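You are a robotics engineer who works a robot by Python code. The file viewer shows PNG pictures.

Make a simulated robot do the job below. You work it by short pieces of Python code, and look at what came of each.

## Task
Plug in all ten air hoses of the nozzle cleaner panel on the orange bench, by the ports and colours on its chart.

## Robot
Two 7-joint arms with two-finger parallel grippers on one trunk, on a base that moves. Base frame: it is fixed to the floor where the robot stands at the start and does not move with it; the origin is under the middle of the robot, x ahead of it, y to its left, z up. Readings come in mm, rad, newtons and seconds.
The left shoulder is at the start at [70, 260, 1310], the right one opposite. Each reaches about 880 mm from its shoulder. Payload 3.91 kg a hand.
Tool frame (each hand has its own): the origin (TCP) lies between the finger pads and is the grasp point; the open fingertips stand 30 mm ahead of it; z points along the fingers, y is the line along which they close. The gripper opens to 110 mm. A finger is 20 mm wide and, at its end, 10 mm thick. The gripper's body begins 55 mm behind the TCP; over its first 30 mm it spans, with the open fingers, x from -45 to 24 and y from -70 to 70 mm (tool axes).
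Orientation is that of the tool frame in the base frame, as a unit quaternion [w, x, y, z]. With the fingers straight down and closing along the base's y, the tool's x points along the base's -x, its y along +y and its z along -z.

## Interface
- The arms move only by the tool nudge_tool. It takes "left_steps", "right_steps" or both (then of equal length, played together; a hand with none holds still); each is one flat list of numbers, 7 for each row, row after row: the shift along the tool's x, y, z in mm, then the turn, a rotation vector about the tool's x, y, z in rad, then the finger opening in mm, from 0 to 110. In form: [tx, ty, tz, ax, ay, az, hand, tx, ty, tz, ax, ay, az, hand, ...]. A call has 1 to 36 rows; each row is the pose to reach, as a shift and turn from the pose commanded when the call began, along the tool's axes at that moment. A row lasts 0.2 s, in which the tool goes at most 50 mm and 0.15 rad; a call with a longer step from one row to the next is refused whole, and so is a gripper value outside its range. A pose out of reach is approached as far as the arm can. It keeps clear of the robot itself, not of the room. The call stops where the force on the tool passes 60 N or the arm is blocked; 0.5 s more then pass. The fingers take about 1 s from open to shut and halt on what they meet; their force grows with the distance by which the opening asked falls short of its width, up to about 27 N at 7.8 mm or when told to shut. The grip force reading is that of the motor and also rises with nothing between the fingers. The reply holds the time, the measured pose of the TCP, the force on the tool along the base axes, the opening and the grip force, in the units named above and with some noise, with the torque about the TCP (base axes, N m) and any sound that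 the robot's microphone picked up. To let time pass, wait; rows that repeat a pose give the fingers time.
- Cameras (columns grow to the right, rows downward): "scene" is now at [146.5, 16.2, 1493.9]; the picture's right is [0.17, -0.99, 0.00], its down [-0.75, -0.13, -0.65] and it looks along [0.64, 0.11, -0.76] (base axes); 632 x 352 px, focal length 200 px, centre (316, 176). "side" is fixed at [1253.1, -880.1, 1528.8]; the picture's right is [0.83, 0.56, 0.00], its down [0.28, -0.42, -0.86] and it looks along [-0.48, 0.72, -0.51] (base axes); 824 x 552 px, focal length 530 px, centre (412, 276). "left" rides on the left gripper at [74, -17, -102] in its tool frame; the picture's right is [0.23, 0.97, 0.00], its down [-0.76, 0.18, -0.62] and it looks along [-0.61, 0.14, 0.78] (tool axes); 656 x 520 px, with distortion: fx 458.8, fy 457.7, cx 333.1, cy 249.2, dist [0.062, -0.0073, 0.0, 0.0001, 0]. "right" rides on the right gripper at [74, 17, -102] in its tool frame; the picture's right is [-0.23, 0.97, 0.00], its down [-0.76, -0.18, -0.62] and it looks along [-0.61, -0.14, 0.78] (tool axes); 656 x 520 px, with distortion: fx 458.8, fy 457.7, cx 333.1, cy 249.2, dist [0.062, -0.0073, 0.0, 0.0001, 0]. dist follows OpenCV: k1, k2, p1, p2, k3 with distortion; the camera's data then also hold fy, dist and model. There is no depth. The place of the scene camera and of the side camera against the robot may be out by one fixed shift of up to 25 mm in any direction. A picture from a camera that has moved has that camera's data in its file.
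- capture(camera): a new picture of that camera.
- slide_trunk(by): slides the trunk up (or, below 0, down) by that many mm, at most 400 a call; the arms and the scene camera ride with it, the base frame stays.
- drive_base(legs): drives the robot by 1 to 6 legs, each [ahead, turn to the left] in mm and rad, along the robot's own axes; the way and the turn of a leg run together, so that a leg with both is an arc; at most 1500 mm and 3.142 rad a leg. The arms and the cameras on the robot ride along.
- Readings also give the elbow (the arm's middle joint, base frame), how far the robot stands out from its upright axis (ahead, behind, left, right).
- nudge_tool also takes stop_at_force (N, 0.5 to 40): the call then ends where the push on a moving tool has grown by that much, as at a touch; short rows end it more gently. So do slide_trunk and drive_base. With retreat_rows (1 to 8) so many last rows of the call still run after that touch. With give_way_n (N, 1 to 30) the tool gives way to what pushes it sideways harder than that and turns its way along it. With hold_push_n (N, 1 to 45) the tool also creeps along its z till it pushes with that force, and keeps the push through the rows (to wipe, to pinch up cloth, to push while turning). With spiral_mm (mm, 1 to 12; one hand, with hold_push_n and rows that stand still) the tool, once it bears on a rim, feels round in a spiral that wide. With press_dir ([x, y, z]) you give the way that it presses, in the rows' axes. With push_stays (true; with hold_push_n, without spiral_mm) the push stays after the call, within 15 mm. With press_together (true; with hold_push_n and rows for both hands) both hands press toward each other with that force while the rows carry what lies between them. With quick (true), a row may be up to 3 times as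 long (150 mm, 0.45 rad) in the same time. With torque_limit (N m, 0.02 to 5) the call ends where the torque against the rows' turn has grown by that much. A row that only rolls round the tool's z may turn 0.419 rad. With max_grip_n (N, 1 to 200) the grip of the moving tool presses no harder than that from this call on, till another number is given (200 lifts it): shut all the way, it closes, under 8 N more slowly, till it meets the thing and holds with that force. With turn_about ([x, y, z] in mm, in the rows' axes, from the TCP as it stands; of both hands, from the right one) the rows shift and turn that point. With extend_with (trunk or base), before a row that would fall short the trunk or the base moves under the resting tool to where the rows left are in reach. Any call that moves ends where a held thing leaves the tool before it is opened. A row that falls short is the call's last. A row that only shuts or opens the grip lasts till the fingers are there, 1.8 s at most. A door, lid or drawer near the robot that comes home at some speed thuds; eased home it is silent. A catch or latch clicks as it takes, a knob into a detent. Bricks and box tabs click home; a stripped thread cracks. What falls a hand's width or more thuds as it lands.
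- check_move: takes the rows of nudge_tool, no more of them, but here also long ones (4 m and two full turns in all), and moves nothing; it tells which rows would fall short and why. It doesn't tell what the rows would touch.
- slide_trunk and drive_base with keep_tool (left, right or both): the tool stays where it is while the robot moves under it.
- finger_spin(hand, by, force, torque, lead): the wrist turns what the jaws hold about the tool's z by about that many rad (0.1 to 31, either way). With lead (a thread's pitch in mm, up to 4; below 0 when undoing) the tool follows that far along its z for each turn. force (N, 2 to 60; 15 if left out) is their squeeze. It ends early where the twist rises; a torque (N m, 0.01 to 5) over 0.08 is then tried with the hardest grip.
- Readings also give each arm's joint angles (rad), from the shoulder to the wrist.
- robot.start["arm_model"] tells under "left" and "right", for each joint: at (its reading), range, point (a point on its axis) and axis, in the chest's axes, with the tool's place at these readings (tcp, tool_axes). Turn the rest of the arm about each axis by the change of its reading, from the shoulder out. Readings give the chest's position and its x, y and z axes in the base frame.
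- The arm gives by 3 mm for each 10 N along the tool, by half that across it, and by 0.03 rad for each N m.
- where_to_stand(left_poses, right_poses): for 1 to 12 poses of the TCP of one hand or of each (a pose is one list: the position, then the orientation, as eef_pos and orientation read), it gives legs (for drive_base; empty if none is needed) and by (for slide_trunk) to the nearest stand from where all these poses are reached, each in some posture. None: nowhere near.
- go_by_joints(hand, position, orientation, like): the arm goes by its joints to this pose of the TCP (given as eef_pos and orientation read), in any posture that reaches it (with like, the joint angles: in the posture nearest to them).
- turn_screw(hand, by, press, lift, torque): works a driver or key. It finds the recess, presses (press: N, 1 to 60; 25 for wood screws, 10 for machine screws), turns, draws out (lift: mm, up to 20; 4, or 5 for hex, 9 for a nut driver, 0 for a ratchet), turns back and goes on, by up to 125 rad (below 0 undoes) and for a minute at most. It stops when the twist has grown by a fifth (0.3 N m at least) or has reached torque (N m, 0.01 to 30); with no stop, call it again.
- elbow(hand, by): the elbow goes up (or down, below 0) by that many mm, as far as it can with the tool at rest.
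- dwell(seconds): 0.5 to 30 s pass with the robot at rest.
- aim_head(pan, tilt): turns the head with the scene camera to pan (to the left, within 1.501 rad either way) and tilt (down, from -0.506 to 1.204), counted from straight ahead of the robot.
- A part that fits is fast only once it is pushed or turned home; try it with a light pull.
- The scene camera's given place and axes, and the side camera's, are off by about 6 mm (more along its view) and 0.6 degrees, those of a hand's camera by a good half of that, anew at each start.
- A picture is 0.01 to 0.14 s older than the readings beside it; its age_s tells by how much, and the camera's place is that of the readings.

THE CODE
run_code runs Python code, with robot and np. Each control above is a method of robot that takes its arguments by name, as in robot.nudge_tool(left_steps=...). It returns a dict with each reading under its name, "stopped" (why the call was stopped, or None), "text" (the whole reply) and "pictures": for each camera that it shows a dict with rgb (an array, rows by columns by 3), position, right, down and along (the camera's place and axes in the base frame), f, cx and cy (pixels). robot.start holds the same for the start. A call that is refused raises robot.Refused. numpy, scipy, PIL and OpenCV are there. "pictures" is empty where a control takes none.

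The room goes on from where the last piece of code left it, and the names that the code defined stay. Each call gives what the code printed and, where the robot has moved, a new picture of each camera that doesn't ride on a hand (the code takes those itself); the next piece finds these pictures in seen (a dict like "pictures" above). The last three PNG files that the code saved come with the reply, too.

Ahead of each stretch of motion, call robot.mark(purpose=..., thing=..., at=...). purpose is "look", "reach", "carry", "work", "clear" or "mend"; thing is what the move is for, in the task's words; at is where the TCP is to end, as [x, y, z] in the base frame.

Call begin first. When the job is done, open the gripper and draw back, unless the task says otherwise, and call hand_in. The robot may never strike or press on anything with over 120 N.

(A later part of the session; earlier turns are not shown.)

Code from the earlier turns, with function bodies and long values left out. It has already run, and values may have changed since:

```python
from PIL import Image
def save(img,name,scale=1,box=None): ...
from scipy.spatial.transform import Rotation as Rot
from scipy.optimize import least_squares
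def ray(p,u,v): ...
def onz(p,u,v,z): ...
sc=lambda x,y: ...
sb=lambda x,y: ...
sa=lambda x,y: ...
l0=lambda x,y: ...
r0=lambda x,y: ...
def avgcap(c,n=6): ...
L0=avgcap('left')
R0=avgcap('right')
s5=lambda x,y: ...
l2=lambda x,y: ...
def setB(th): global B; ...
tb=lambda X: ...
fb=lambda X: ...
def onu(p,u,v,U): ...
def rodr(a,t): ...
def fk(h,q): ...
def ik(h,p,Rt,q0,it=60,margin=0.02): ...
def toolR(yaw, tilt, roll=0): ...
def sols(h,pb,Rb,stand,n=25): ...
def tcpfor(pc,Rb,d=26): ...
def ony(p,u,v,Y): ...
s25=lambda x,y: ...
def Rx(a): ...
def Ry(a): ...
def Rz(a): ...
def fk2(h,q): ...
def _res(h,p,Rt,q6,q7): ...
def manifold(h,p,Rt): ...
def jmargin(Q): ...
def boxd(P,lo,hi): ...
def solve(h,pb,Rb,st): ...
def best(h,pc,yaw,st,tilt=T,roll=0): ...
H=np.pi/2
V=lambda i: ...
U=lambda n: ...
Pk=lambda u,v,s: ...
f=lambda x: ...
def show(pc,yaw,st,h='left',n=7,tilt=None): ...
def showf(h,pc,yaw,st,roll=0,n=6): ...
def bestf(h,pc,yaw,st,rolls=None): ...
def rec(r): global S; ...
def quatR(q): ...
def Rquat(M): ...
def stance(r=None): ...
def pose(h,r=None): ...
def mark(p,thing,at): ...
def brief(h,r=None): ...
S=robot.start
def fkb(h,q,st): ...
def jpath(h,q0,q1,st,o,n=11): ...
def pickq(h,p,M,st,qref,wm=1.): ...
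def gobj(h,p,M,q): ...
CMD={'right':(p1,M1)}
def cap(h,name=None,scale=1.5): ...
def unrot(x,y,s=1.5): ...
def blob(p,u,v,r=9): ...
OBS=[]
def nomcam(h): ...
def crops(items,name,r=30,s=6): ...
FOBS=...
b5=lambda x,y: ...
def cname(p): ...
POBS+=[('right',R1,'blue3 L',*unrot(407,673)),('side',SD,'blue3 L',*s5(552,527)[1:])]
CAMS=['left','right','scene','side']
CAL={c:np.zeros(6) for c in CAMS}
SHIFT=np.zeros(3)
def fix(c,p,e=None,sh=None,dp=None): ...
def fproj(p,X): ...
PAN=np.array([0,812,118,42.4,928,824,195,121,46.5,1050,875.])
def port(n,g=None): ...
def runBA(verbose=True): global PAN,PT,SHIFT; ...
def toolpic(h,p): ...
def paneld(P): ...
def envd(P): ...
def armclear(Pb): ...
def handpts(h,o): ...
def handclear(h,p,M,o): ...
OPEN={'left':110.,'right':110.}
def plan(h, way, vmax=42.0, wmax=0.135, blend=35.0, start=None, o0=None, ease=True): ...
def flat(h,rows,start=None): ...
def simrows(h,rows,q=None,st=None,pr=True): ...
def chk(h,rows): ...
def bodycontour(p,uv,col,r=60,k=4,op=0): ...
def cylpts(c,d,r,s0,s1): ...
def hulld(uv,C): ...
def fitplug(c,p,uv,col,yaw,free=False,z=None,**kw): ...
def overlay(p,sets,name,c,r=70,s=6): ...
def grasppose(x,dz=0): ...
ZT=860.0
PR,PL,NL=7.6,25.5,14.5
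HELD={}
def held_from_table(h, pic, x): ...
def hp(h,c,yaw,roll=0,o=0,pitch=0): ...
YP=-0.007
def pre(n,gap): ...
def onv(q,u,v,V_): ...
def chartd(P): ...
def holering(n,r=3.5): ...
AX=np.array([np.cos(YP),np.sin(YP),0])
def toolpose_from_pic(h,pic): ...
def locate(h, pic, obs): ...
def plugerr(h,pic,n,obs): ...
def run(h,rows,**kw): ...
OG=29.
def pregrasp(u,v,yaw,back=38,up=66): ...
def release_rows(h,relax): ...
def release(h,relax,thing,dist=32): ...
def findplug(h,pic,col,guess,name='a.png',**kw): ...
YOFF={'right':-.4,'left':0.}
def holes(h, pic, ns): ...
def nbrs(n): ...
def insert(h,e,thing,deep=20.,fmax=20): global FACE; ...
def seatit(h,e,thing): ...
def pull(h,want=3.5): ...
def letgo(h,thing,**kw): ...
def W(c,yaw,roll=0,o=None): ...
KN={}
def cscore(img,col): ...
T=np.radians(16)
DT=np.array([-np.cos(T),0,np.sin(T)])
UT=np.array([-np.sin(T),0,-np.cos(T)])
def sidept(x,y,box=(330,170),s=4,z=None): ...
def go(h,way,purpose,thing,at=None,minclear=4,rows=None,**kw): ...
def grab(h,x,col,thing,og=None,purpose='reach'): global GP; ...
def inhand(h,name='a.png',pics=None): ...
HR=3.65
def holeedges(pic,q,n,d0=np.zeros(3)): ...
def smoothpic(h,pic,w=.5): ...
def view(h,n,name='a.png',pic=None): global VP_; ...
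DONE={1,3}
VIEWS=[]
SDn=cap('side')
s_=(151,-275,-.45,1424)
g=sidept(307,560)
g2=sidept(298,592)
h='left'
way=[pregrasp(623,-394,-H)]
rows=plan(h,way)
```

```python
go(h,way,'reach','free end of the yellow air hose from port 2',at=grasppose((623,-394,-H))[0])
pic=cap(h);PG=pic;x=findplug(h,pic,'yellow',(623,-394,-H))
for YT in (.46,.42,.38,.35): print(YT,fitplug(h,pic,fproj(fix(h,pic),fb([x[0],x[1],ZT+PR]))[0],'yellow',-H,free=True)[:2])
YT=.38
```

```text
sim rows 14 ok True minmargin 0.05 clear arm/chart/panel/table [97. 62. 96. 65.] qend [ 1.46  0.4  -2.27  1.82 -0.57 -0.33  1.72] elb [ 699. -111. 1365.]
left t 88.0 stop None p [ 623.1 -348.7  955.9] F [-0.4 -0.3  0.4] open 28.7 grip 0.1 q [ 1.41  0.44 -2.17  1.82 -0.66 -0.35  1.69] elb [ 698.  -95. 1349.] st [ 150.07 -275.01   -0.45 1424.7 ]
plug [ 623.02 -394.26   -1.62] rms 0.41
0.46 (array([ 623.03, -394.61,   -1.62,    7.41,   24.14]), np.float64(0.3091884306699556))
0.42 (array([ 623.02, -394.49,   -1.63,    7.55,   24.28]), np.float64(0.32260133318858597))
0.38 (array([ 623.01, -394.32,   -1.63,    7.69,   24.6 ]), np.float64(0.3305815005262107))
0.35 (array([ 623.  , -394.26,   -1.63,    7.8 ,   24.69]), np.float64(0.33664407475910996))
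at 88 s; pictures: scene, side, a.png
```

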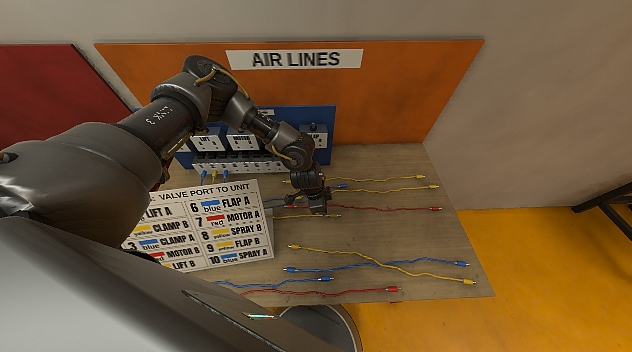

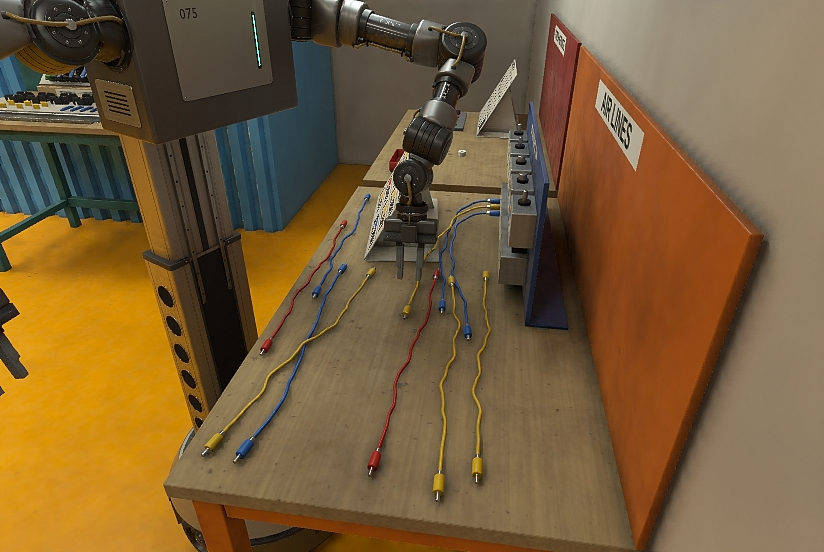

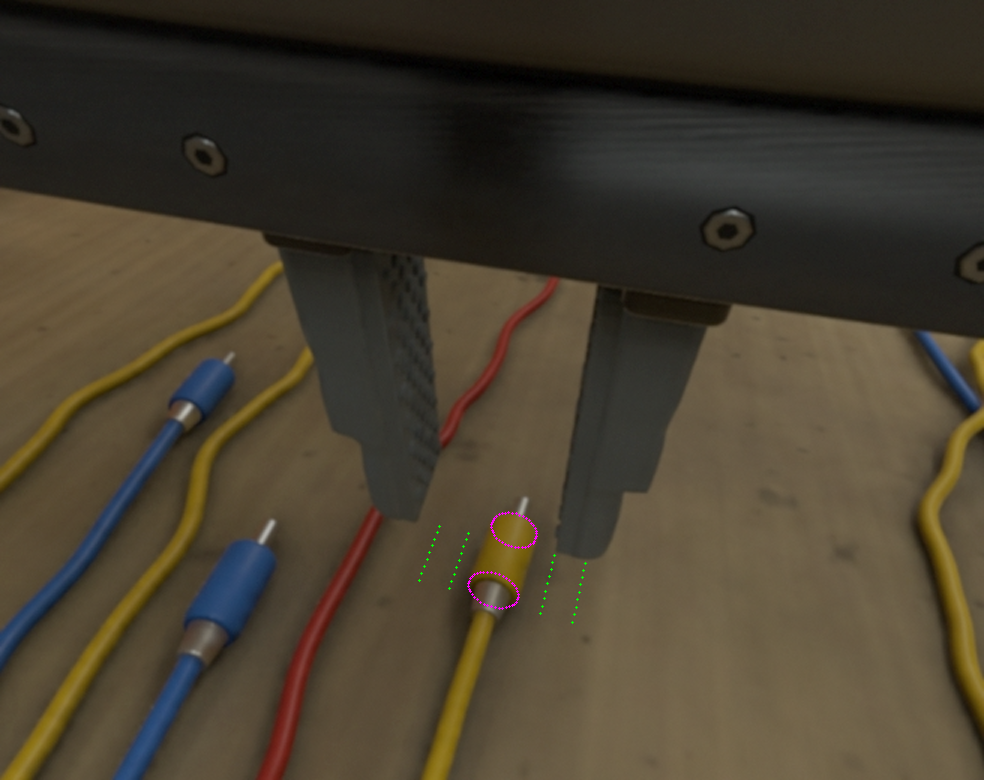

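```python
KN['blue3 R']=fitplug(h,PG,unrot(232,590),'blue',-H)[0];KN['blue4 R']=fitplug(h,PG,unrot(204,386),'blue',-H)[0];print(KN)
BACK=2.2;DG=(890.6-ZT-PR)/np.cos(T)
def addplugobs(h,name,pairs):
    for pic,xx in pairs: POBS.append((h,pic,name,*fproj(fix(h,pic),fb([xx[0],xx[1],ZT+PR]))[0]))
def grab(h,x,col,thing,og=None,purpose='reach',**kw):
    global GP,GX
    og=og or OG;pg,Mg=grasppose(x);d=np.array([np.cos(x[2]),np.sin(x[2]),0])
    rows=plan(h,[(pg+[0,0,30]-5*d,Mg,og),(pg+[0,0,7],Mg,og)],blend=18)+[(pg+[0,0,2.5],Mg,og),(pg,Mg,og)]
    o=simrows(h,rows);assert all(k[1] for k in o);mark(purpose,thing,pg)
    r=run(h,rows);assert not r['stopped']
    Fz=r[h+'_wrist_force'][2];zt=pose(h)[0][2];print('Fz',Fz,'z',zt)
    GP=pic=cap(h)
    assert Fz<9 and zt<892.8,'BLOCKED'
    q=fix(h,pic);uv=fproj(q,fb([x[0],x[1],ZT+PR]))[0]
    zp=ZT+PR+(toolpose_from_pic(h,pic)[0][2]-(891.15 if Fz>1.2 else 891.15+.5*max(0,zt-891.15)+.2))
    x2,e,C,uvs=fitplug(h,pic,uv,col,x[2],z=zp,**kw);GX=x2
    cc=np.array([q['right'],q['down'],q['along']])@(fb([x2[0],x2[1],zp])-q['position']);t=fix(h,toolpic(h,pic));ct=t['position']+np.array([t['right'],t['down'],t['along']]).T@cc
    print('plug',x2,'rms %.2f'%e,'in tool',ct,'s %.2f up %.2f'%(ct@DT,ct@UT))
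    if e>1.0: print('BAD FIT');ct=Mg.T@(np.array([x[0],x[1],ZT+PR])-pg-[0,0,.5])
    dz=-.8 if Fz<1.2 else 0
    if dz: ct=ct+.3*UT
    ct[1]=YOFF[h];HELD[h]=ct
    r=run(h,[(pg+[0,0,dz],Mg,0)]);print('opening',r[h+'_opening']);return pic
YT=.40
pic=grab(h,x,'yellow','free end of the yellow air hose from port 2');pc=cap(h)
addplugobs(h,'yel2 R2',[(PG,x),(pic,fitplug(h,pic,fproj(fix(h,pic),fb([x[0],x[1],ZT+PR]))[0],'yellow',x[2])[0])])
inhand(h,pics=[pic,pc])
def carryrows(h,lift,way,vmax=26,vl=13):
    # slow first stretch, then an even pace, as one flowing path
    fine=plan(h,[lift]+way,vmax=2.,wmax=2*.125/vmax,ease=False,blend=35);n=len(fine);out=[];i=0.;k=0
    while True:
        sp=min(vmax,[7,11,vl,vl,vl+4,vl+8][k] if k<6 else vmax)/2;k+=1
        rem=n-1-i
        if rem<=sp*.45: out.append(fine[-1]);break
        if rem<1.6*sp: sp=rem*.7 if rem>sp*.8 else rem
        i+=sp
        if i>=n-1.01: out.append(fine[-1]);break
        out.append(fine[int(round(i))])
    return out
n='CLAMP B'
way=[hp(h,(700,-300,1080),-1.2),hp(h,(750,-120,1185),-.8,-.05),hp(h,(758,100,1185),-.3,-.1),hp(h,(768,156,1105),-.05,-.12),hp(h,pre(n,11)+[0,-2.5,0],YP,-.12)]
rows=carryrows(h,hp(h,(628,-388,915),x[2]+.03),way,vmax=28);o=simrows(h,rows,pr=2)
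```

```text
{'yel1 L': array([ 511.85, -244.85,    1.42]), 'blue3 R': array([ 695.98, -361.82,   -1.51]), 'blue4 R': array([ 756.56, -447.76,   -1.46])}
sim rows 5 ok True minmargin 0.38 clear arm/chart/panel/table [ 75.  76. 141.  -1.] qend [ 1.27  0.31 -2.19  1.55 -0.57 -0.27  1.55] elb [ 678. -140. 1300.]
left t 89.4 stop None p [ 621.8 -383.8  892.5] F [-0.4  0.5  0.6] open 28.7 grip 0.0 q [ 1.27  0.31 -2.19  1.55 -0.57 -0.28  1.55] elb [ 679. -143. 1302.] st [ 150.86 -276.38   -0.45 1426.9 ]
Fz 0.6 z 892.5
plug [ 622.44 -394.45   -1.62] rms 0.66 in tool [-2.05  0.42 25.97] s 9.13 up -24.40
left t 90.1 stop None p [ 621.7 -384.   892.4] F [-0.1  0.3  3. ] open 13.8 grip 27.2 q [ 1.27  0.31 -2.18  1.55 -0.57 -0.28  1.55] elb [ 680. -140. 1300.] st [ 150.52 -273.35   -0.45 1426.1 ]
opening 13.8
[ 624. -384.  900.] [ 1.29  0.32 -2.18  1.57 -0.58 -0.28  1.56] True [ 79. 104. 142.   8.]
[ 625. -383.  909.] [ 1.3   0.33 -2.17  1.6  -0.6  -0.28  1.58] True [ 84. 102. 141.  18.]
[ 627. -380.  923.] [ 1.33  0.34 -2.16  1.64 -0.62 -0.29  1.61] True [ 91.  98. 141.  32.]
[ 629. -378.  935.] [ 1.35  0.36 -2.16  1.67 -0.64 -0.29  1.64] True [ 97.  94. 139.  43.]
[ 633. -373.  949.] [ 1.38  0.38 -2.15  1.71 -0.66 -0.3   1.67] True [105.  89. 136.  58.]
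[ 640. -364.  968.] [ 1.42  0.42 -2.14  1.76 -0.69 -0.3   1.73] True [108.  80. 132.  76.]
[ 650. -351.  991.] [ 1.47  0.47 -2.12  1.82 -0.73 -0.3   1.79] True [110.  69. 122. 100.]
[ 659. -339. 1014.] [ 1.52  0.51 -2.11  1.88 -0.76 -0.3   1.86] True [109.  59. 112. 123.]
[ 669. -327. 1038.] [ 1.57  0.55 -2.1   1.92 -0.8  -0.28  1.92] True [113.  49. 103. 146.]
[ 679. -314. 1061.] [ 1.62  0.6  -2.09  1.96 -0.84 -0.26  1.99] True [122.  43.  95. 169.]
[ 688. -302. 1084.] [ 1.67  0.64 -2.08  2.   -0.88 -0.24  2.04] True [134.  46.  93. 192.]
[ 697. -286. 1105.] [ 1.72  0.69 -2.08  2.03 -0.91 -0.21  2.09] True [143.  53.  92. 213.]
[ 704. -264. 1120.] [ 1.77  0.75 -2.08  2.06 -0.93 -0.19  2.12] True [152.  61.  91. 229.]
[ 710. -240. 1134.] [ 1.81  0.82 -2.08  2.09 -0.96 -0.17  2.14] True [161.  73.  94. 242.]
[ 717. -217. 1148.] [ 1.85  0.89 -2.09  2.11 -0.98 -0.14  2.15] True [172.  88.  92. 256.]
[ 723. -193. 1162.] [ 1.9   0.96 -2.09  2.13 -1.01 -0.11  2.16] True [186.  92.  89. 270.]
[ 729. -170. 1176.] [ 1.95  1.02 -2.09  2.13 -1.05 -0.07  2.16] True [172.  93.  89. 284.]
[ 735. -146. 1189.] [ 2.    1.09 -2.09  2.13 -1.09 -0.03  2.16] True [157. 101.  86. 297.]
[ 741. -122. 1202.] [ 2.04  1.15 -2.09  2.12 -1.14  0.    2.16] True [147. 113.  85. 310.]
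[ 745.  -95. 1208.] [ 2.08  1.22 -2.1   2.11 -1.18  0.02  2.15] True [150. 122.  85. 316.]
[ 746.  -67. 1209.] [ 2.11  1.29 -2.1   2.11 -1.22  0.02  2.14] True [154. 127.  84. 317.]
[ 746.  -39. 1209.] [ 2.14  1.36 -2.11  2.1  -1.26  0.02  2.12] True [140. 131.  83. 317.]
[ 747.  -11. 1209.] [ 2.17  1.43 -2.1   2.07 -1.31  0.02  2.1 ] True [135. 135.  82. 317.]
[ 748.   16. 1209.] [ 2.2   1.5  -2.1   2.04 -1.36  0.02  2.07] True [134. 139.  82. 317.]
[ 748.   44. 1209.] [ 2.23  1.56 -2.08  2.   -1.41  0.02  2.05] True [139. 143.  81. 317.]
[ 749.   72. 1209.] [ 2.08  1.61 -1.91  1.96 -1.45  0.01  2.01] True [134. 147.  80. 316.]
[ 750.  100. 1204.] [ 1.93  1.65 -1.76  1.91 -1.44  0.01  1.99] True [130. 150.  77. 312.]
[ 753.  120. 1186.] [ 1.9   1.68 -1.79  1.86 -1.39 -0.02  1.99] True [132. 134.  68. 293.]
[ 755.  136. 1163.] [ 1.87  1.7  -1.85  1.82 -1.3  -0.05  1.99] True [132. 114.  59. 271.]
[ 758.  151. 1139.] [ 1.84  1.71 -1.91  1.77 -1.21 -0.06  2.  ] True [130.  94.  48. 247.]
[ 765.  158. 1113.] [ 1.81  1.69 -1.98  1.73 -1.09 -0.07  2.01] True [121.  77.  41. 221.]
[ 774.  157. 1087.] [ 1.77  1.65 -2.06  1.68 -0.97 -0.06  2.03] True [121.  65.  32. 194.]
[ 780.  156. 1070.] [ 1.73  1.61 -2.11  1.64 -0.89 -0.05  2.05] True [111.  61.  26. 178.]
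sim rows 33 ok True minmargin 0.02 clear arm/chart/panel/table [79. 43. 26.  8.] qend [ 1.73  1.61 -2.11  1.64 -0.89 -0.05  2.05] elb [ 504.  266. 1412.]
at 90 s; pictures: scene, side, a.png
```

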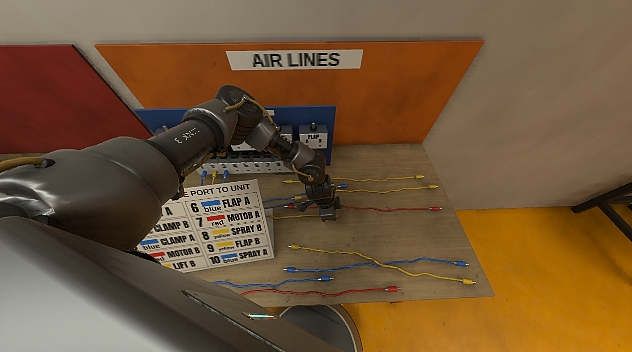

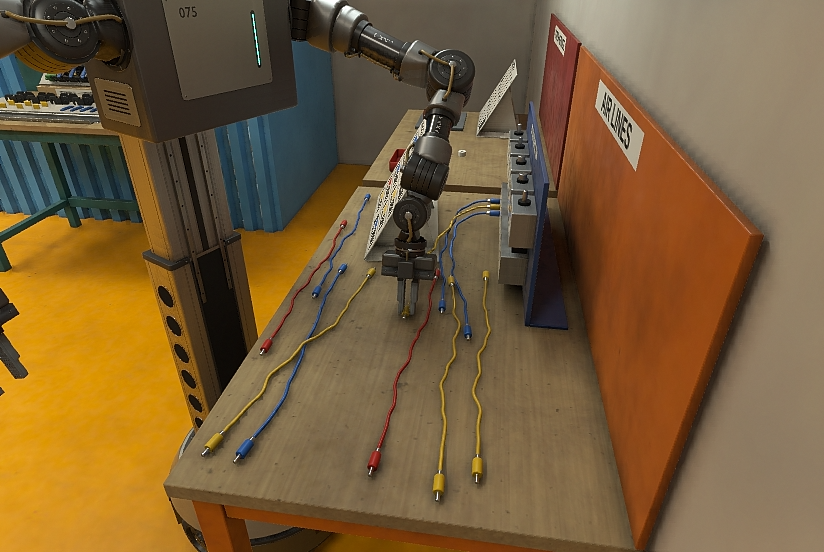

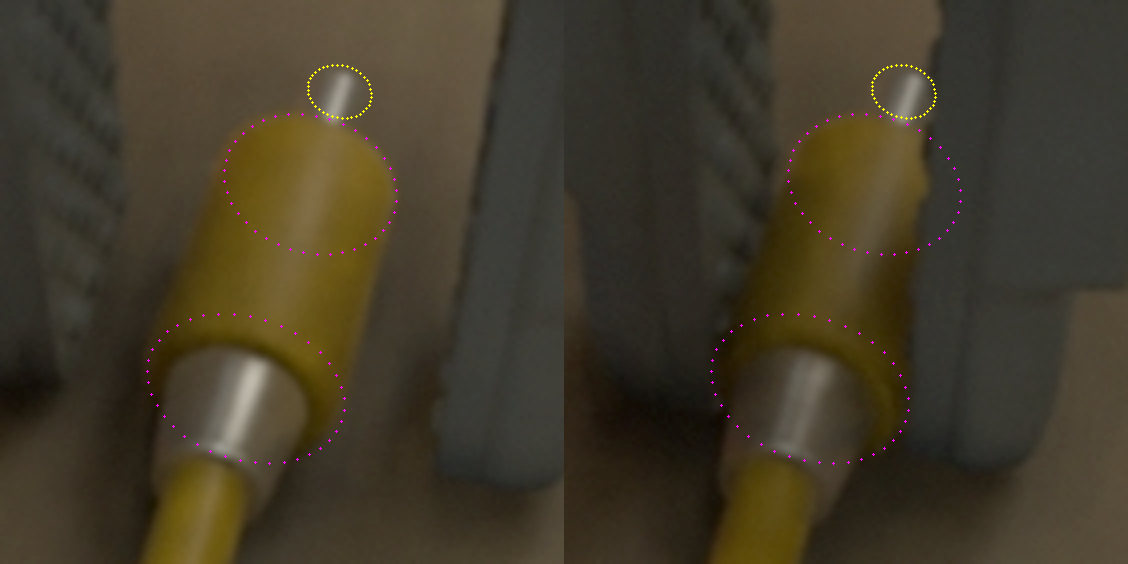

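```python
def setup_along_ray(h,up):
    t=fix(h,toolpic(h,L0 if h=='left' else R0));r=HELD[h]-t['position'];c=t['position']+r*((up-t['position']@UT)/(r@UT));c[1]=YOFF[h];HELD[h]=c;print('held',c,c@DT,c@UT)
setup_along_ray(h,-23.7)
way=[hp(h,(700,-300,1075),-1.2),hp(h,(750,-120,1175),-.8,-.08),hp(h,(758,95,1165),-.3,-.15),hp(h,(768,154,1100),-.05,-.15),hp(h,pre(n,11)+[0,-2.5,0],YP,-.15)]
rows=carryrows(h,hp(h,(628,-388,915),x[2]+.03),way,vmax=28)
go(h,None,'carry','yellow air hose from port 2 to CLAMP B',rows=rows)
e=view(h,n)
save(cap('side')['rgb'],'b.png',4,(350,100,560,350))
```

```text
held [-1.82  0.   25.18] 8.690909835748908 -23.70000000000001
sim rows 32 ok True minmargin 0.08 clear arm/chart/panel/table [80. 42. 26.  8.] qend [ 2.05  1.63 -2.4   1.62 -0.9  -0.03  2.02] elb [ 500.  267. 1405.]
left t 97.1 stop None p [ 778.6  158.2 1070.3] F [-0.3  0.3 -0.2] open 13.8 grip 26.6 q [ 1.9   1.63 -2.26  1.62 -0.9  -0.02  2.01] elb [ 498.  266. 1409.] st [ 150.18 -274.29   -0.45 1425.1 ]
reading-cmd [-0.45  3.26 -0.21]
edges {'CLAMP A': 15, 'CLAMP B': 22, 'LIFT A': 40}
shift [ 1.29  0.27 -1.05  0.03] tip->hole [12.6   1.19 -0.83] axis [1.0, -0.009, -0.002]
at 97 s; pictures: scene, side, a.png, b.png
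```

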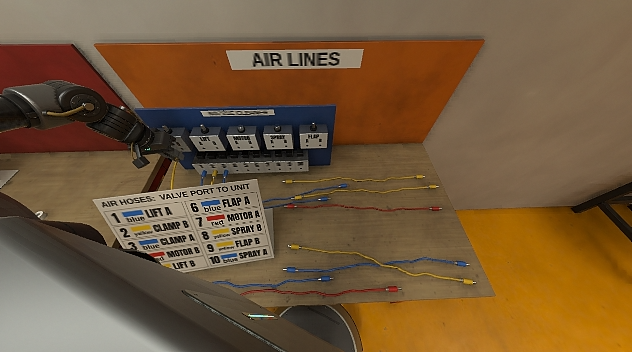

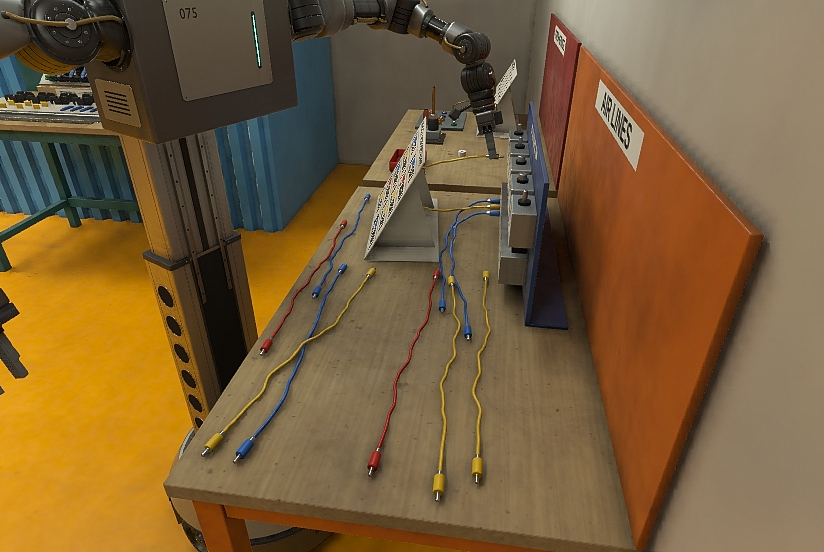

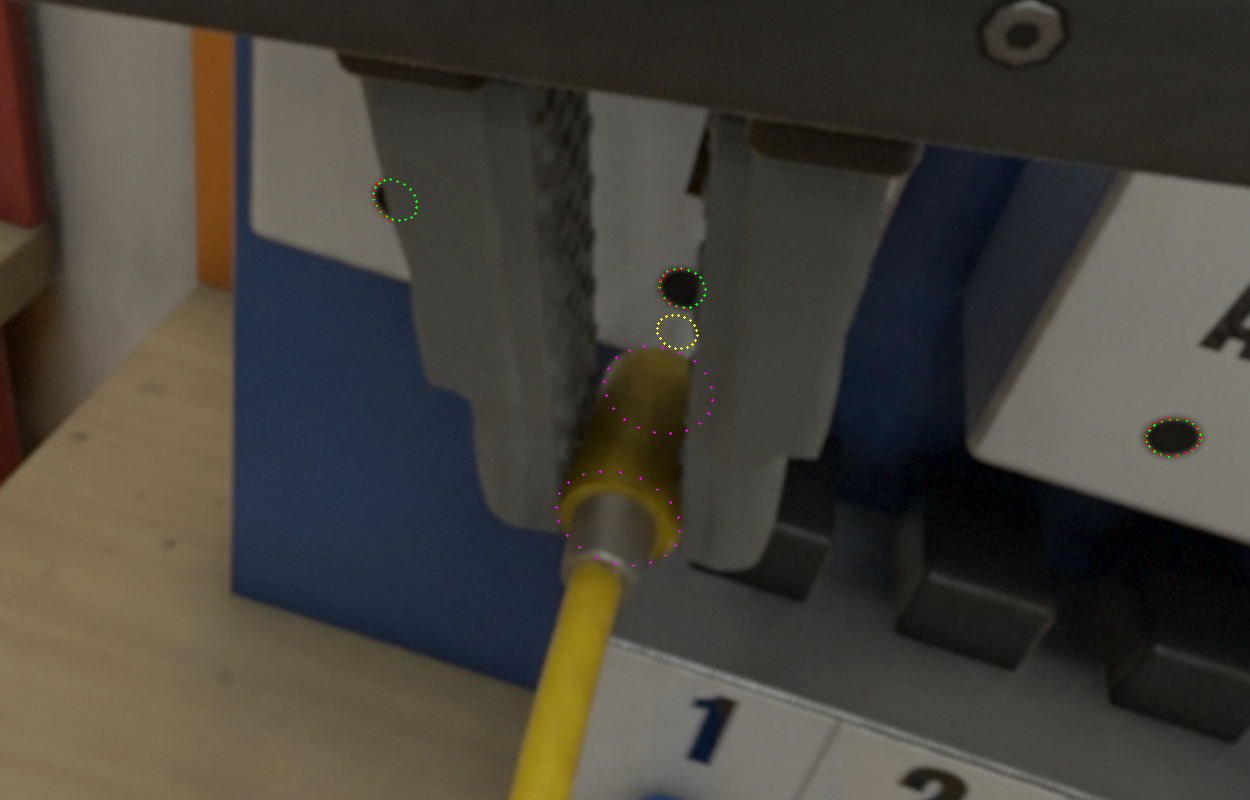

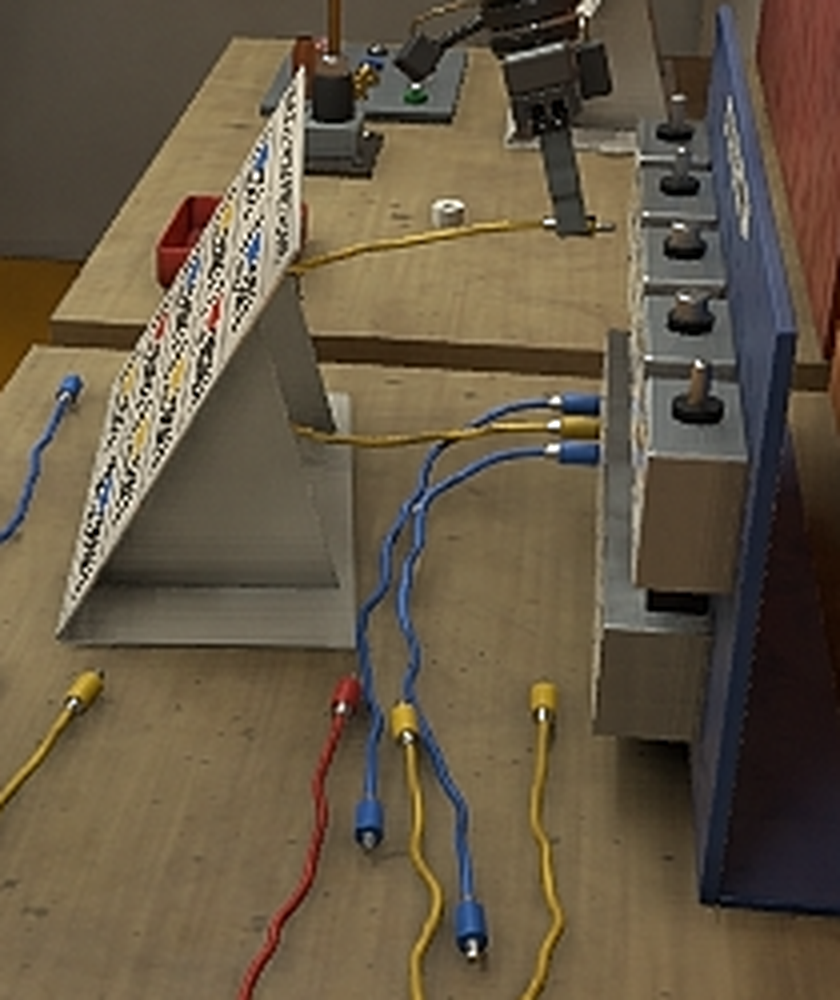

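```python
def holecentre(h,pic,k):
    q=fix(h,pic);E=holeedges(pic,q,k)
    if len(E)<18:return None
    o=tb(q['position']);r=np.array([tb(ray(q,*u)[1]) for u in E]);c=port(k);X=o+r*(((c-o)@AX)/(r@AX))[:,None]
    s=least_squares(lambda d:np.linalg.norm(X[:,1:]-c[1:]-d,axis=1)-HR-.05,np.zeros(2),loss='soft_l1',f_scale=.2)
    return fproj(q,fb(c+np.r_[0,s.x]))[0]
def flush():
    while VIEWS:
        hh,pic,ks=VIEWS.pop()
        for k in ks:
            c=holecentre(hh,pic,k)
            if c is not None and not any(o[1] is pic and o[2]==k for o in OBS): OBS.append((hh,pic,k,*c))
flush()
import inspect
def runBA(verbose=True):
    global PAN,SHIFT,PT
    names=sorted({o[2] for o in POBS});pics={}
    for o in OBS+POBS: pics.setdefault(id(o[1]),(o[0],o[1]))
    ids=list(pics);X0=[]
    for n in names:
        oo=[(fix(o[0],o[1]),o[3],o[4]) for o in POBS if o[2]==n]
        X0.append(PT[n] if n in PT else tb(onz(*oo[0],867.7)))
    x0=np.r_[np.concatenate([CAL[c] for c in CAMS]),SHIFT,PAN,np.zeros(6*len(ids)),np.ravel(X0)]
    tps={h:toolpic(h,L0) for h in('left','right')}
    isplug=np.array([n[:3] in('red','blu','yel') for n in names]);ni={n:i for i,n in enumerate(names)}
    grp={i:([o for o in OBS if id(o[1])==i],[o for o in POBS if id(o[1])==i]) for i in ids}
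    def res(x,split=False):
        E={c:x[6*i:6*i+6] for i,c in enumerate(CAMS)};sh=x[24:27];g=x[27:38];D=x[38:38+6*len(ids)].reshape(-1,6);X=x[38+6*len(ids):].reshape(-1,3)
        r1=[];r2=[];r3=[]
        for j,i in enumerate(ids):
            c,p=pics[i];q=fix(c,p,E[c],sh,D[j]);a,b=grp[i]
            if a: r1.append((fproj(q,fb([port(o[2],g) for o in a]))-[o[3:5] for o in a]).ravel()/.4)
            if b: r2.append((fproj(q,fb([X[ni[o[2]]] for o in b]))-[o[3:5] for o in b]).ravel()/.8)
        for h in tps:
            a=[o for o in FOBS if o[0]==h];r3.append((fproj(fix(h,tps[h],E[h]),np.array([o[1] for o in a],float))-[o[2:4] for o in a]).ravel()/1.5)
        pr=[E['left']/[3,3,6,5,5,5],E['right']/[3,3,6,5,5,5],E['scene']/[5,5,10,9,9,9],E['side']/[5,5,10,9,9,9],sh/14,(D/[.8,.8,.8,1.3,1.3,1.3]).ravel(),(X[isplug,2]-g[10])/.5,[(g[10]-867.7)/.4]]
        if split:return r1,r2,r3
        return np.concatenate(r1+r2+r3+pr)
    s=least_squares(res,x0,loss='soft_l1',f_scale=2.,x_scale=1.,max_nfev=15);x=s.x
    for i,c in enumerate(CAMS):CAL[c]=x[6*i:6*i+6]
    SHIFT=x[24:27];PAN=x[27:38];PT=dict(zip(names,x[38+6*len(ids):].reshape(-1,3)))
    sd=np.sqrt(np.diag(np.linalg.pinv(s.jac.T@s.jac)))
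    if verbose:
        print('rms',[np.sqrt(np.mean(np.concatenate(r)**2)).round(2) for r in res(x,True)]);print(CAL,SHIFT);print('PAN',PAN);print('sd ',sd[27:38],sd[:12])
def rebase(h):
    # keep the held plug at the same place in the picture over a new calibration
    t=fix(h,toolpic(h,L0));uv=fproj(t,HELD[h])[0];up=HELD[h]@UT;runBA();t=fix(h,toolpic(h,L0));o,r=ray(t,*uv);c=o+r*((up-o@UT)/(r@UT));print('held',HELD[h],c);HELD[h]=c
rebase(h)
e=view(h,n,pic=VP_)
```

```text
rms [np.float64(1.1), np.float64(0.34), np.float64(0.7)]
{'left': array([ 1.76, -2.45, -0.48,  1.49, -4.1 ,  0.73]), 'right': array([ 0.46,  0.96,  9.38,  2.77, -0.08,  3.37]), 'scene': array([-0.48,  2.47,  7.98,  0.45, -4.55,  8.78]), 'side': array([ 2.54, -1.27, -2.79,  3.42, -2.48,  0.29])} [12.24  3.38 -9.51]
PAN [  -5.48  816.89  126.82   43.83  920.91  827.14  204.85  125.73   47.99 1045.11  867.71]
sd  [2.02 0.58 0.57 0.1  0.68 0.6  0.68 0.3  0.21 0.63 0.39] [0.45 0.44 0.58 2.07 2.14 1.74 0.36 0.35 0.45 1.55 1.71 1.65]
held [-1.82  0.   25.18] [-1.79 -0.05 25.17]
reading-cmd [-0.45  3.26 -0.21]
edges {'CLAMP A': 16, 'CLAMP B': 23, 'LIFT A': 40}
shift [ 0.7  -1.04 -0.17  0.04] tip->hole [12.99  1.12 -1.07] axis [1.0, -0.009, -0.002]
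at 97 s; pictures: a.png
```

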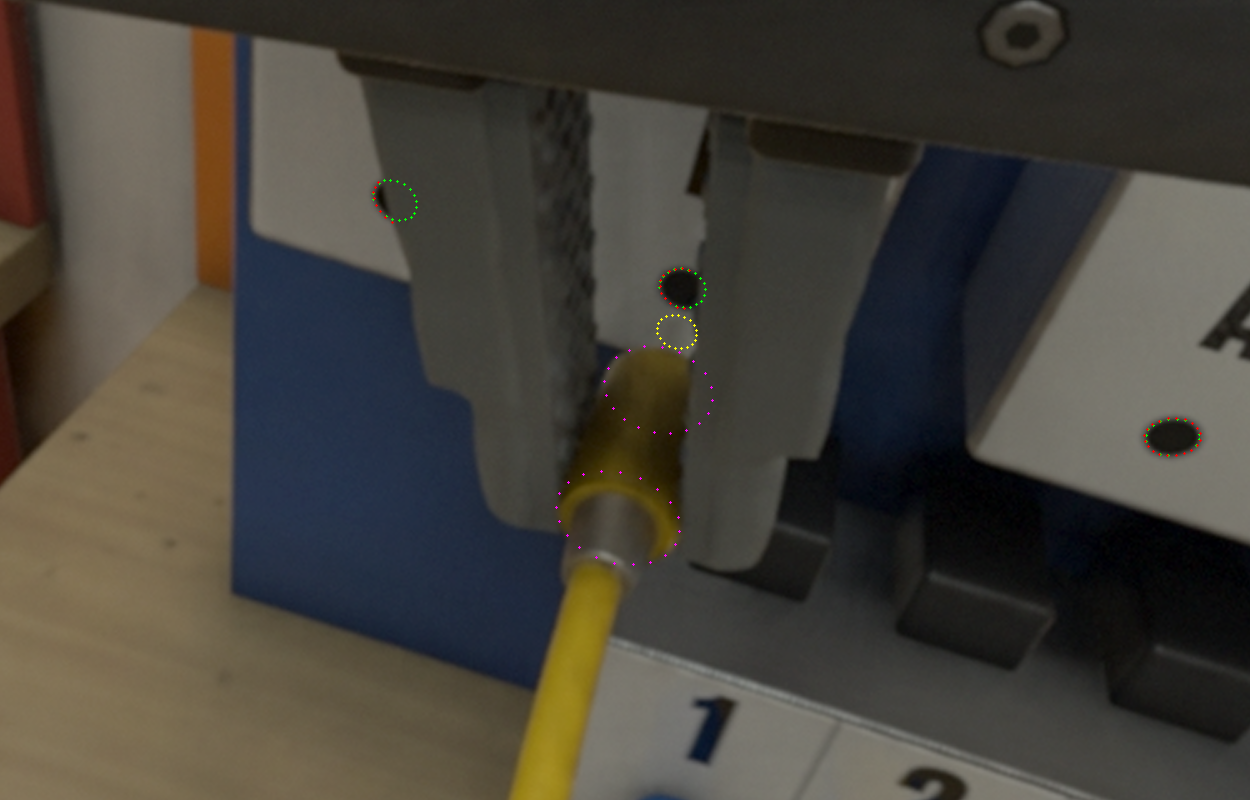

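```python
def run(h,rows,**kw):
    r=rec(robot.nudge_tool(**{h+'_steps':flat(h,rows)},**kw));OPEN[h]=rows[-1][2]
    p,M=pose(h);F=np.linalg.norm(r[h+'_wrist_force']);pc,Mc=rows[-1][:2]
    if r['stopped'] or kw.get('hold_push_n') or np.linalg.norm(p-pc)>5+F: CMD[h]=(p,M);print('(resync)')
    elif F<1.6 and len(rows)>3 and p[2]>900: CMD[h]=(pc+.4*(p-pc),Rot.from_rotvec(.3*Rot.from_matrix(M@Mc.T).as_rotvec()).as_matrix()@Mc)
    else: CMD[h]=(pc,Mc)
    print(h,'t',r['time'],'stop',r['stopped'],'p',p.round(1),'err',(p-pc).round(1),'F',tb(r[h+'_wrist_force']).round(1),'open',r[h+'_opening'],'q',np.array(r[h+'_joint angles']),'elb',tb(r[h+'_elbow']).round())
    ex={k:v for k,v in r.items() if not k.startswith(('left_','right_','stopped','right joints','left joints')) and k not in robot.start}
    if ex:print(ex)
    return r
ok=seatit(h,e,'plug yellow air hose into CLAMP B')
pic=cap(h,'r.png')
```

```text
(resync)
left t 99.8 stop stopped in row 9 (left hand): the force on the tool changed by as much as was asked; the commanded pose now lies on the row's line, as far along as the tool got p [ 791.7  159.1 1067.4] err [-21.8   1.1  -1.2] F [-6.4 -0.6 -2.3] open 13.8 q [ 1.86  1.57 -2.26  1.55 -0.88  0.04  2.02] elb [ 517.  256. 1414.]
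depth [-1.81  0.94 -1.19] heard None
NO SNAP
at 100 s; pictures: scene, side, r.png
```

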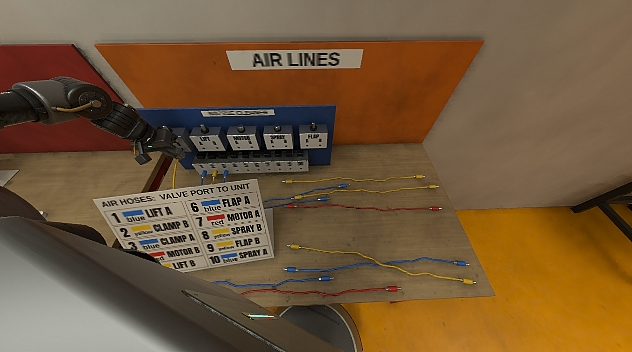

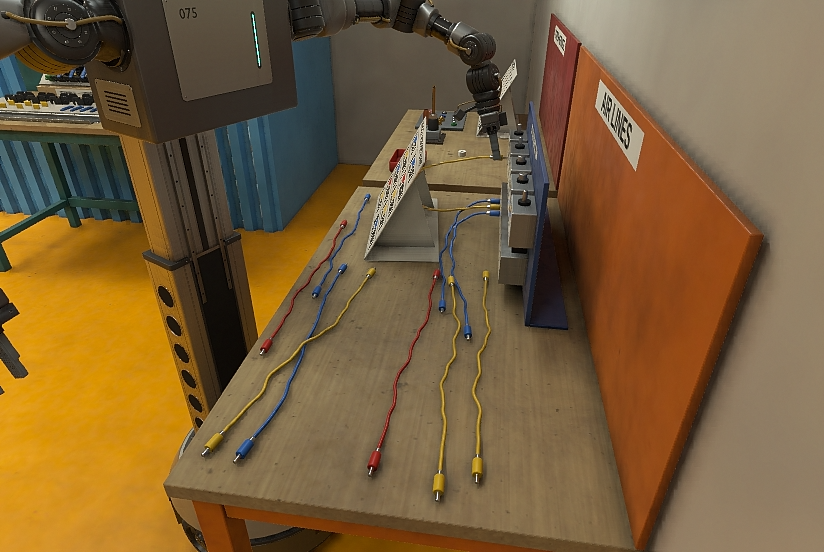

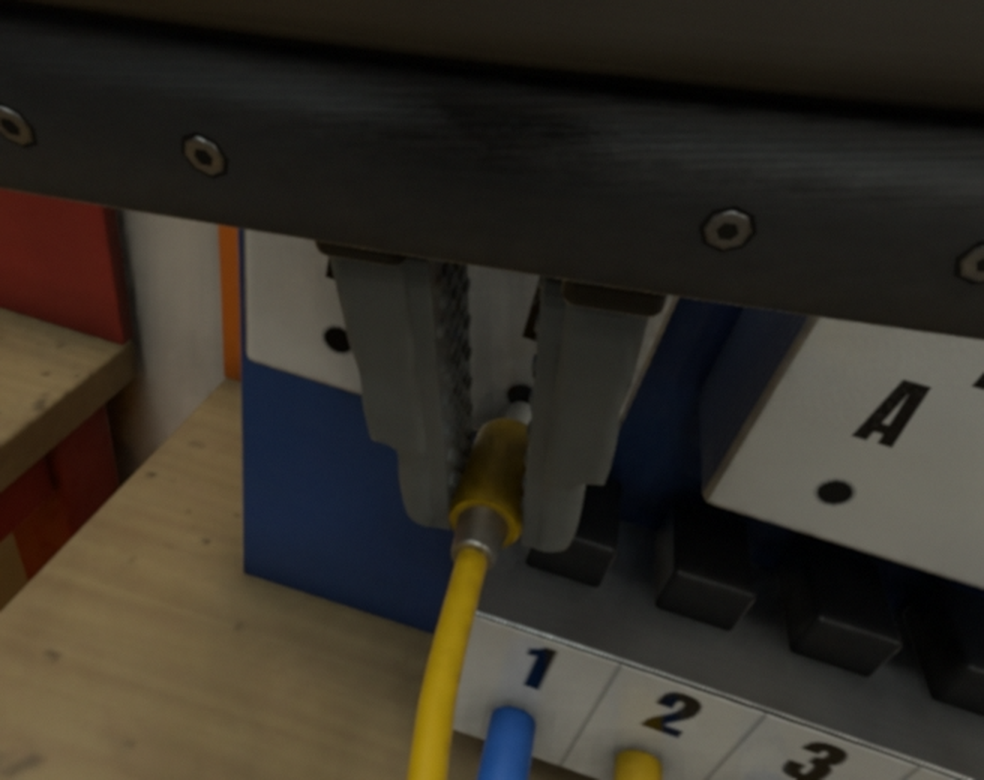

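```python
def zoom(h,pics,name='a.png',n=None,r=62,s=5,marks=True):
    out=[]
    for p in pics:
        tp=fix(h,toolpic(h,p));sets=[(fproj(tp,cylpts(HELD[h],DT,PR,-PL/2,PL/2)),(255,0,255)),(fproj(tp,cylpts(HELD[h],DT,3,PL/2+NL,PL/2+NL)),(255,255,0))] if marks else []
        c=fproj(tp,HELD[h]+4*DT)[0];q=dict(p);q['rgb']=np.clip(p['rgb']*1.5,0,255).astype(np.uint8)
        out.append(overlay(q,sets,None,c,r=r,s=s))
    Image.fromarray(np.hstack(out)).save(name)
zoom(h,[pc,VP_,pic])
save(cap('side')['rgb'],'b.png',10,(440,110,530,190))
print(S['left_ft_torque'])
```

```text
[-0.1, 0.23, 0.04]
at 100 s; pictures: a.png, b.png
```

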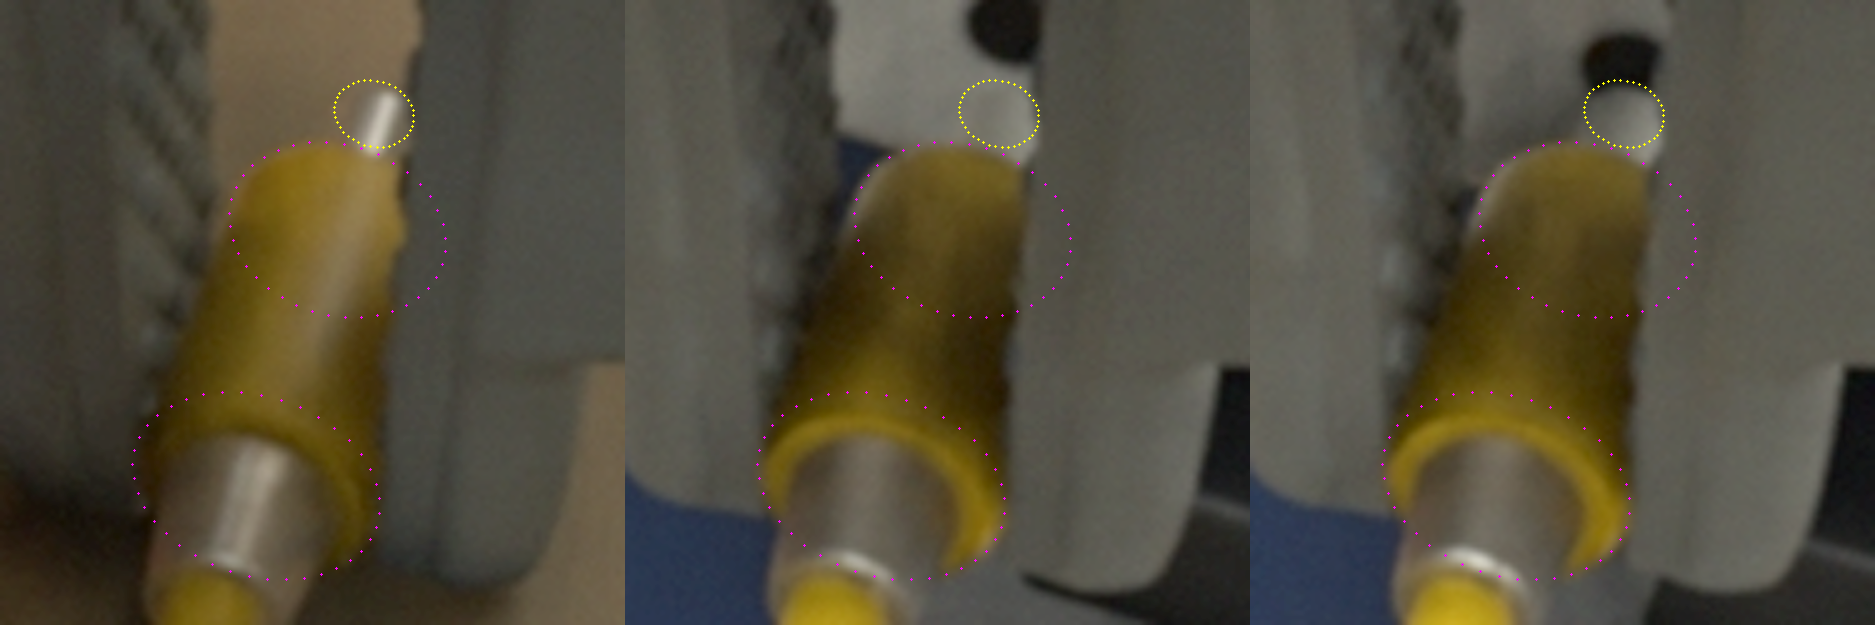

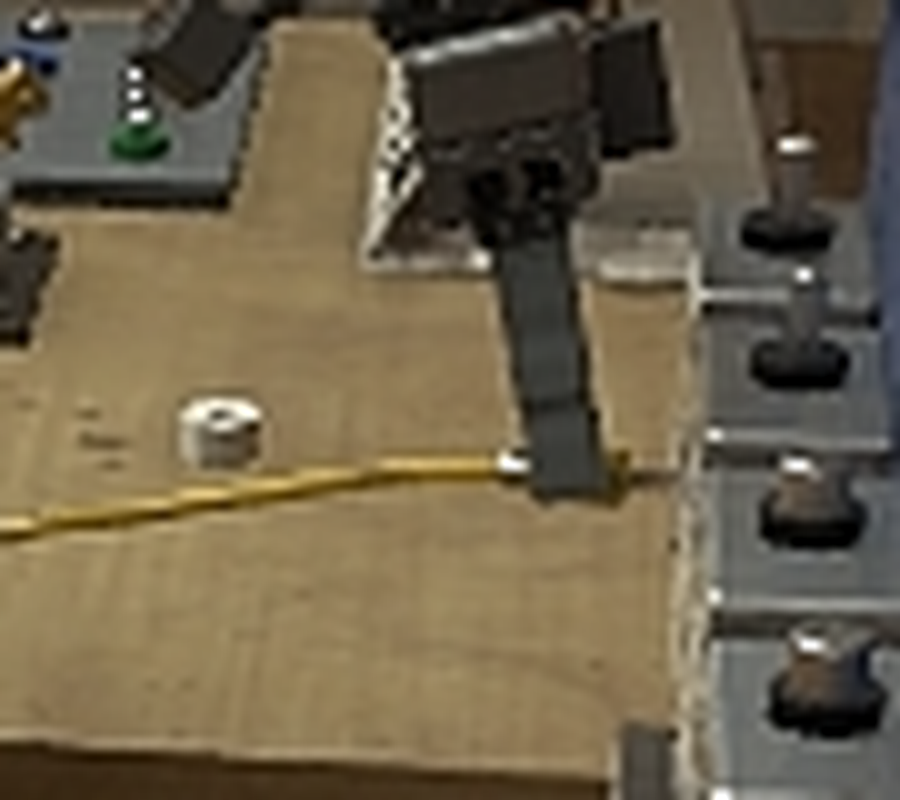

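```python
q=fix(h,pic);tp=fix(h,toolpic(h,pic));c=fproj(tp,HELD[h]+4*DT)[0];u0,v0=int(c[0]),int(c[1])
def zuv(x,y,r=62,s=5): 
    N=(2*r+1)*s;return u0-r+(N-1-x+.5)/s-.5,v0-r+(N-1-y+.5)/s-.5
hole=zuv(1627-1250,72);tipuv=zuv(1622-1250,119)
p,M=toolpose_from_pic(h,pic);tip=p+M@(HELD[h]+(PL/2+NL)*DT);print('tip',tip,'port',port(n))
def onface(q,uv,U_):
    o,r=ray(q,*uv);o=tb(o);r=tb(r);return o+r*(U_-o[0])/r[0]
d=onface(q,hole,tip[0])-onface(q,tipuv,tip[0]);print(d,onface(q,hole,tip[0]),holecentre(h,pic,'LIFT A'))
MISS=(pic,pose(h),HELD[h].copy())
p,M=pose(h);FACE=p+d*[0,1,1]
mark('mend','plug yellow air hose into CLAMP B',FACE+15*AX)
rows=[(p-2.5*AX,M,0),(FACE-2.5*AX,M,0)]+[(FACE+s*AX,M,0) for s in (-1,.5,2,4,6,8)]
r=run(h,rows,stop_at_force=7);print(pose(h)[0]-FACE)
pic=cap(h);zoom(h,[pic])
```

```text
tip [ 827.13  155.49 1042.49] port [ 828.41  156.86 1045.11]
[0.   0.67 4.29] [ 827.13  156.15 1046.27] [ 98.89 191.1 ]
(resync)
left t 101.5 stop stopped in row 6 (left hand): the force on the tool changed by as much as was asked; the commanded pose now lies on the row's line, as far along as the tool got p [ 792.2  161.1 1071.5] err [-7.5  1.4 -0.2] F [-2.3 -1.  -2.9] open 13.8 q [ 1.87  1.59 -2.24  1.57 -0.9   0.02  2.02] elb [ 512.  261. 1412.]
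[ 0.49  1.31 -0.19]
at 102 s; pictures: scene, side, a.png
```

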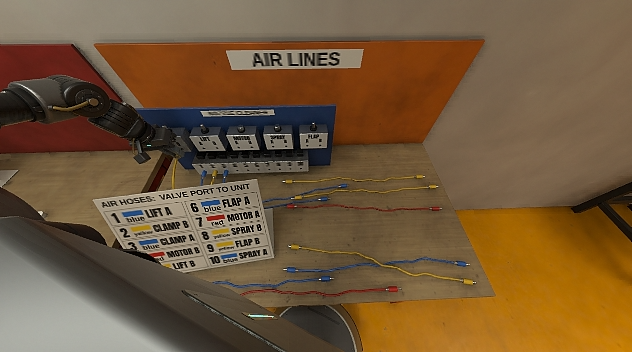

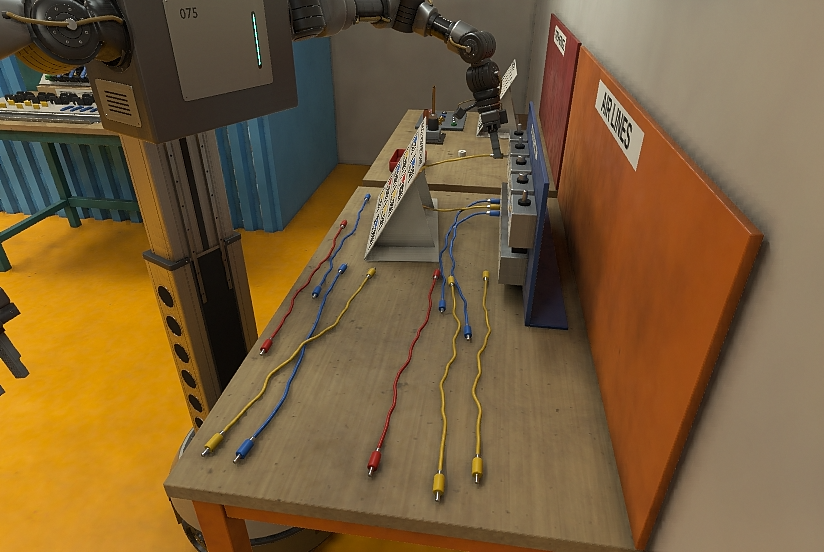

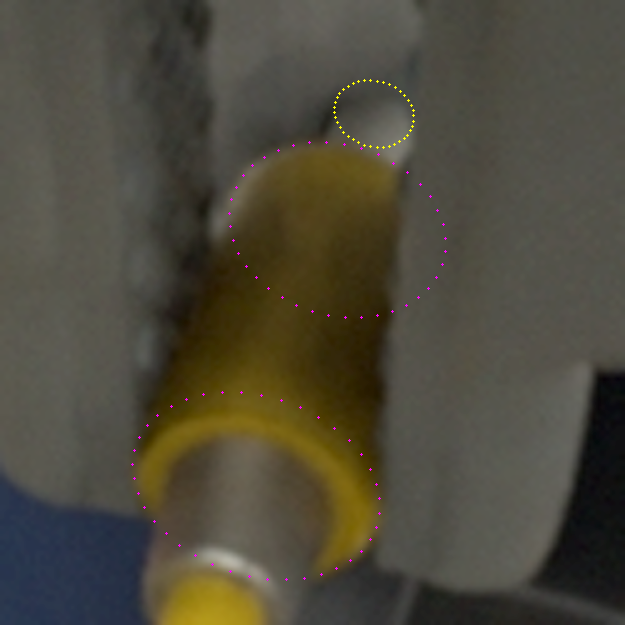

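```python
def holeest(h,pic,n,ks):
    q=fix(h,pic);uv={k:holecentre(h,pic,k) for k in ks};uv={k:v for k,v in uv.items() if v is not None};d,res=locate(h,pic,uv);print(uv,d,res);return fproj(q,fb(port(n)+d))[0]
for pp in (MISS[0],pic):
    hu=holeest(h,pp,n,['CLAMP A','LIFT A','LIFT B']);print('hole',hu,'tip',tipuv,'seen hole',hole)
    qq=fix(h,pp);print(onface(qq,hu,827.3)-onface(qq,tipuv,827.3))
print(S['left_ft_torque'])
save(pic['rgb'][::-1,::-1],'r.png',1.5)
```

```text
{'CLAMP A': array([429.88, 292.78]), 'LIFT A': array([ 98.89, 191.1 ])} [ 0.81 -0.82 -0.31] [ 0.12 -0.14 -0.09  0.13]
hole [307.7  255.09] tip (309.0, 245.6) seen hole (308.0, 255.0)
[0.   0.58 4.37]
{'CLAMP A': array([429.85, 279.77]), 'LIFT A': array([102.76, 177.3 ])} [ 0.4  -0.63 -1.  ] [ 0.02  0.15 -0.01 -0.12]
hole [309.53 242.12] tip (309.0, 245.6) seen hole (308.0, 255.0)
[ 0.   -0.19 -1.63]
[-0.07, 0.16, 0.02]
at 102 s; pictures: r.png
```

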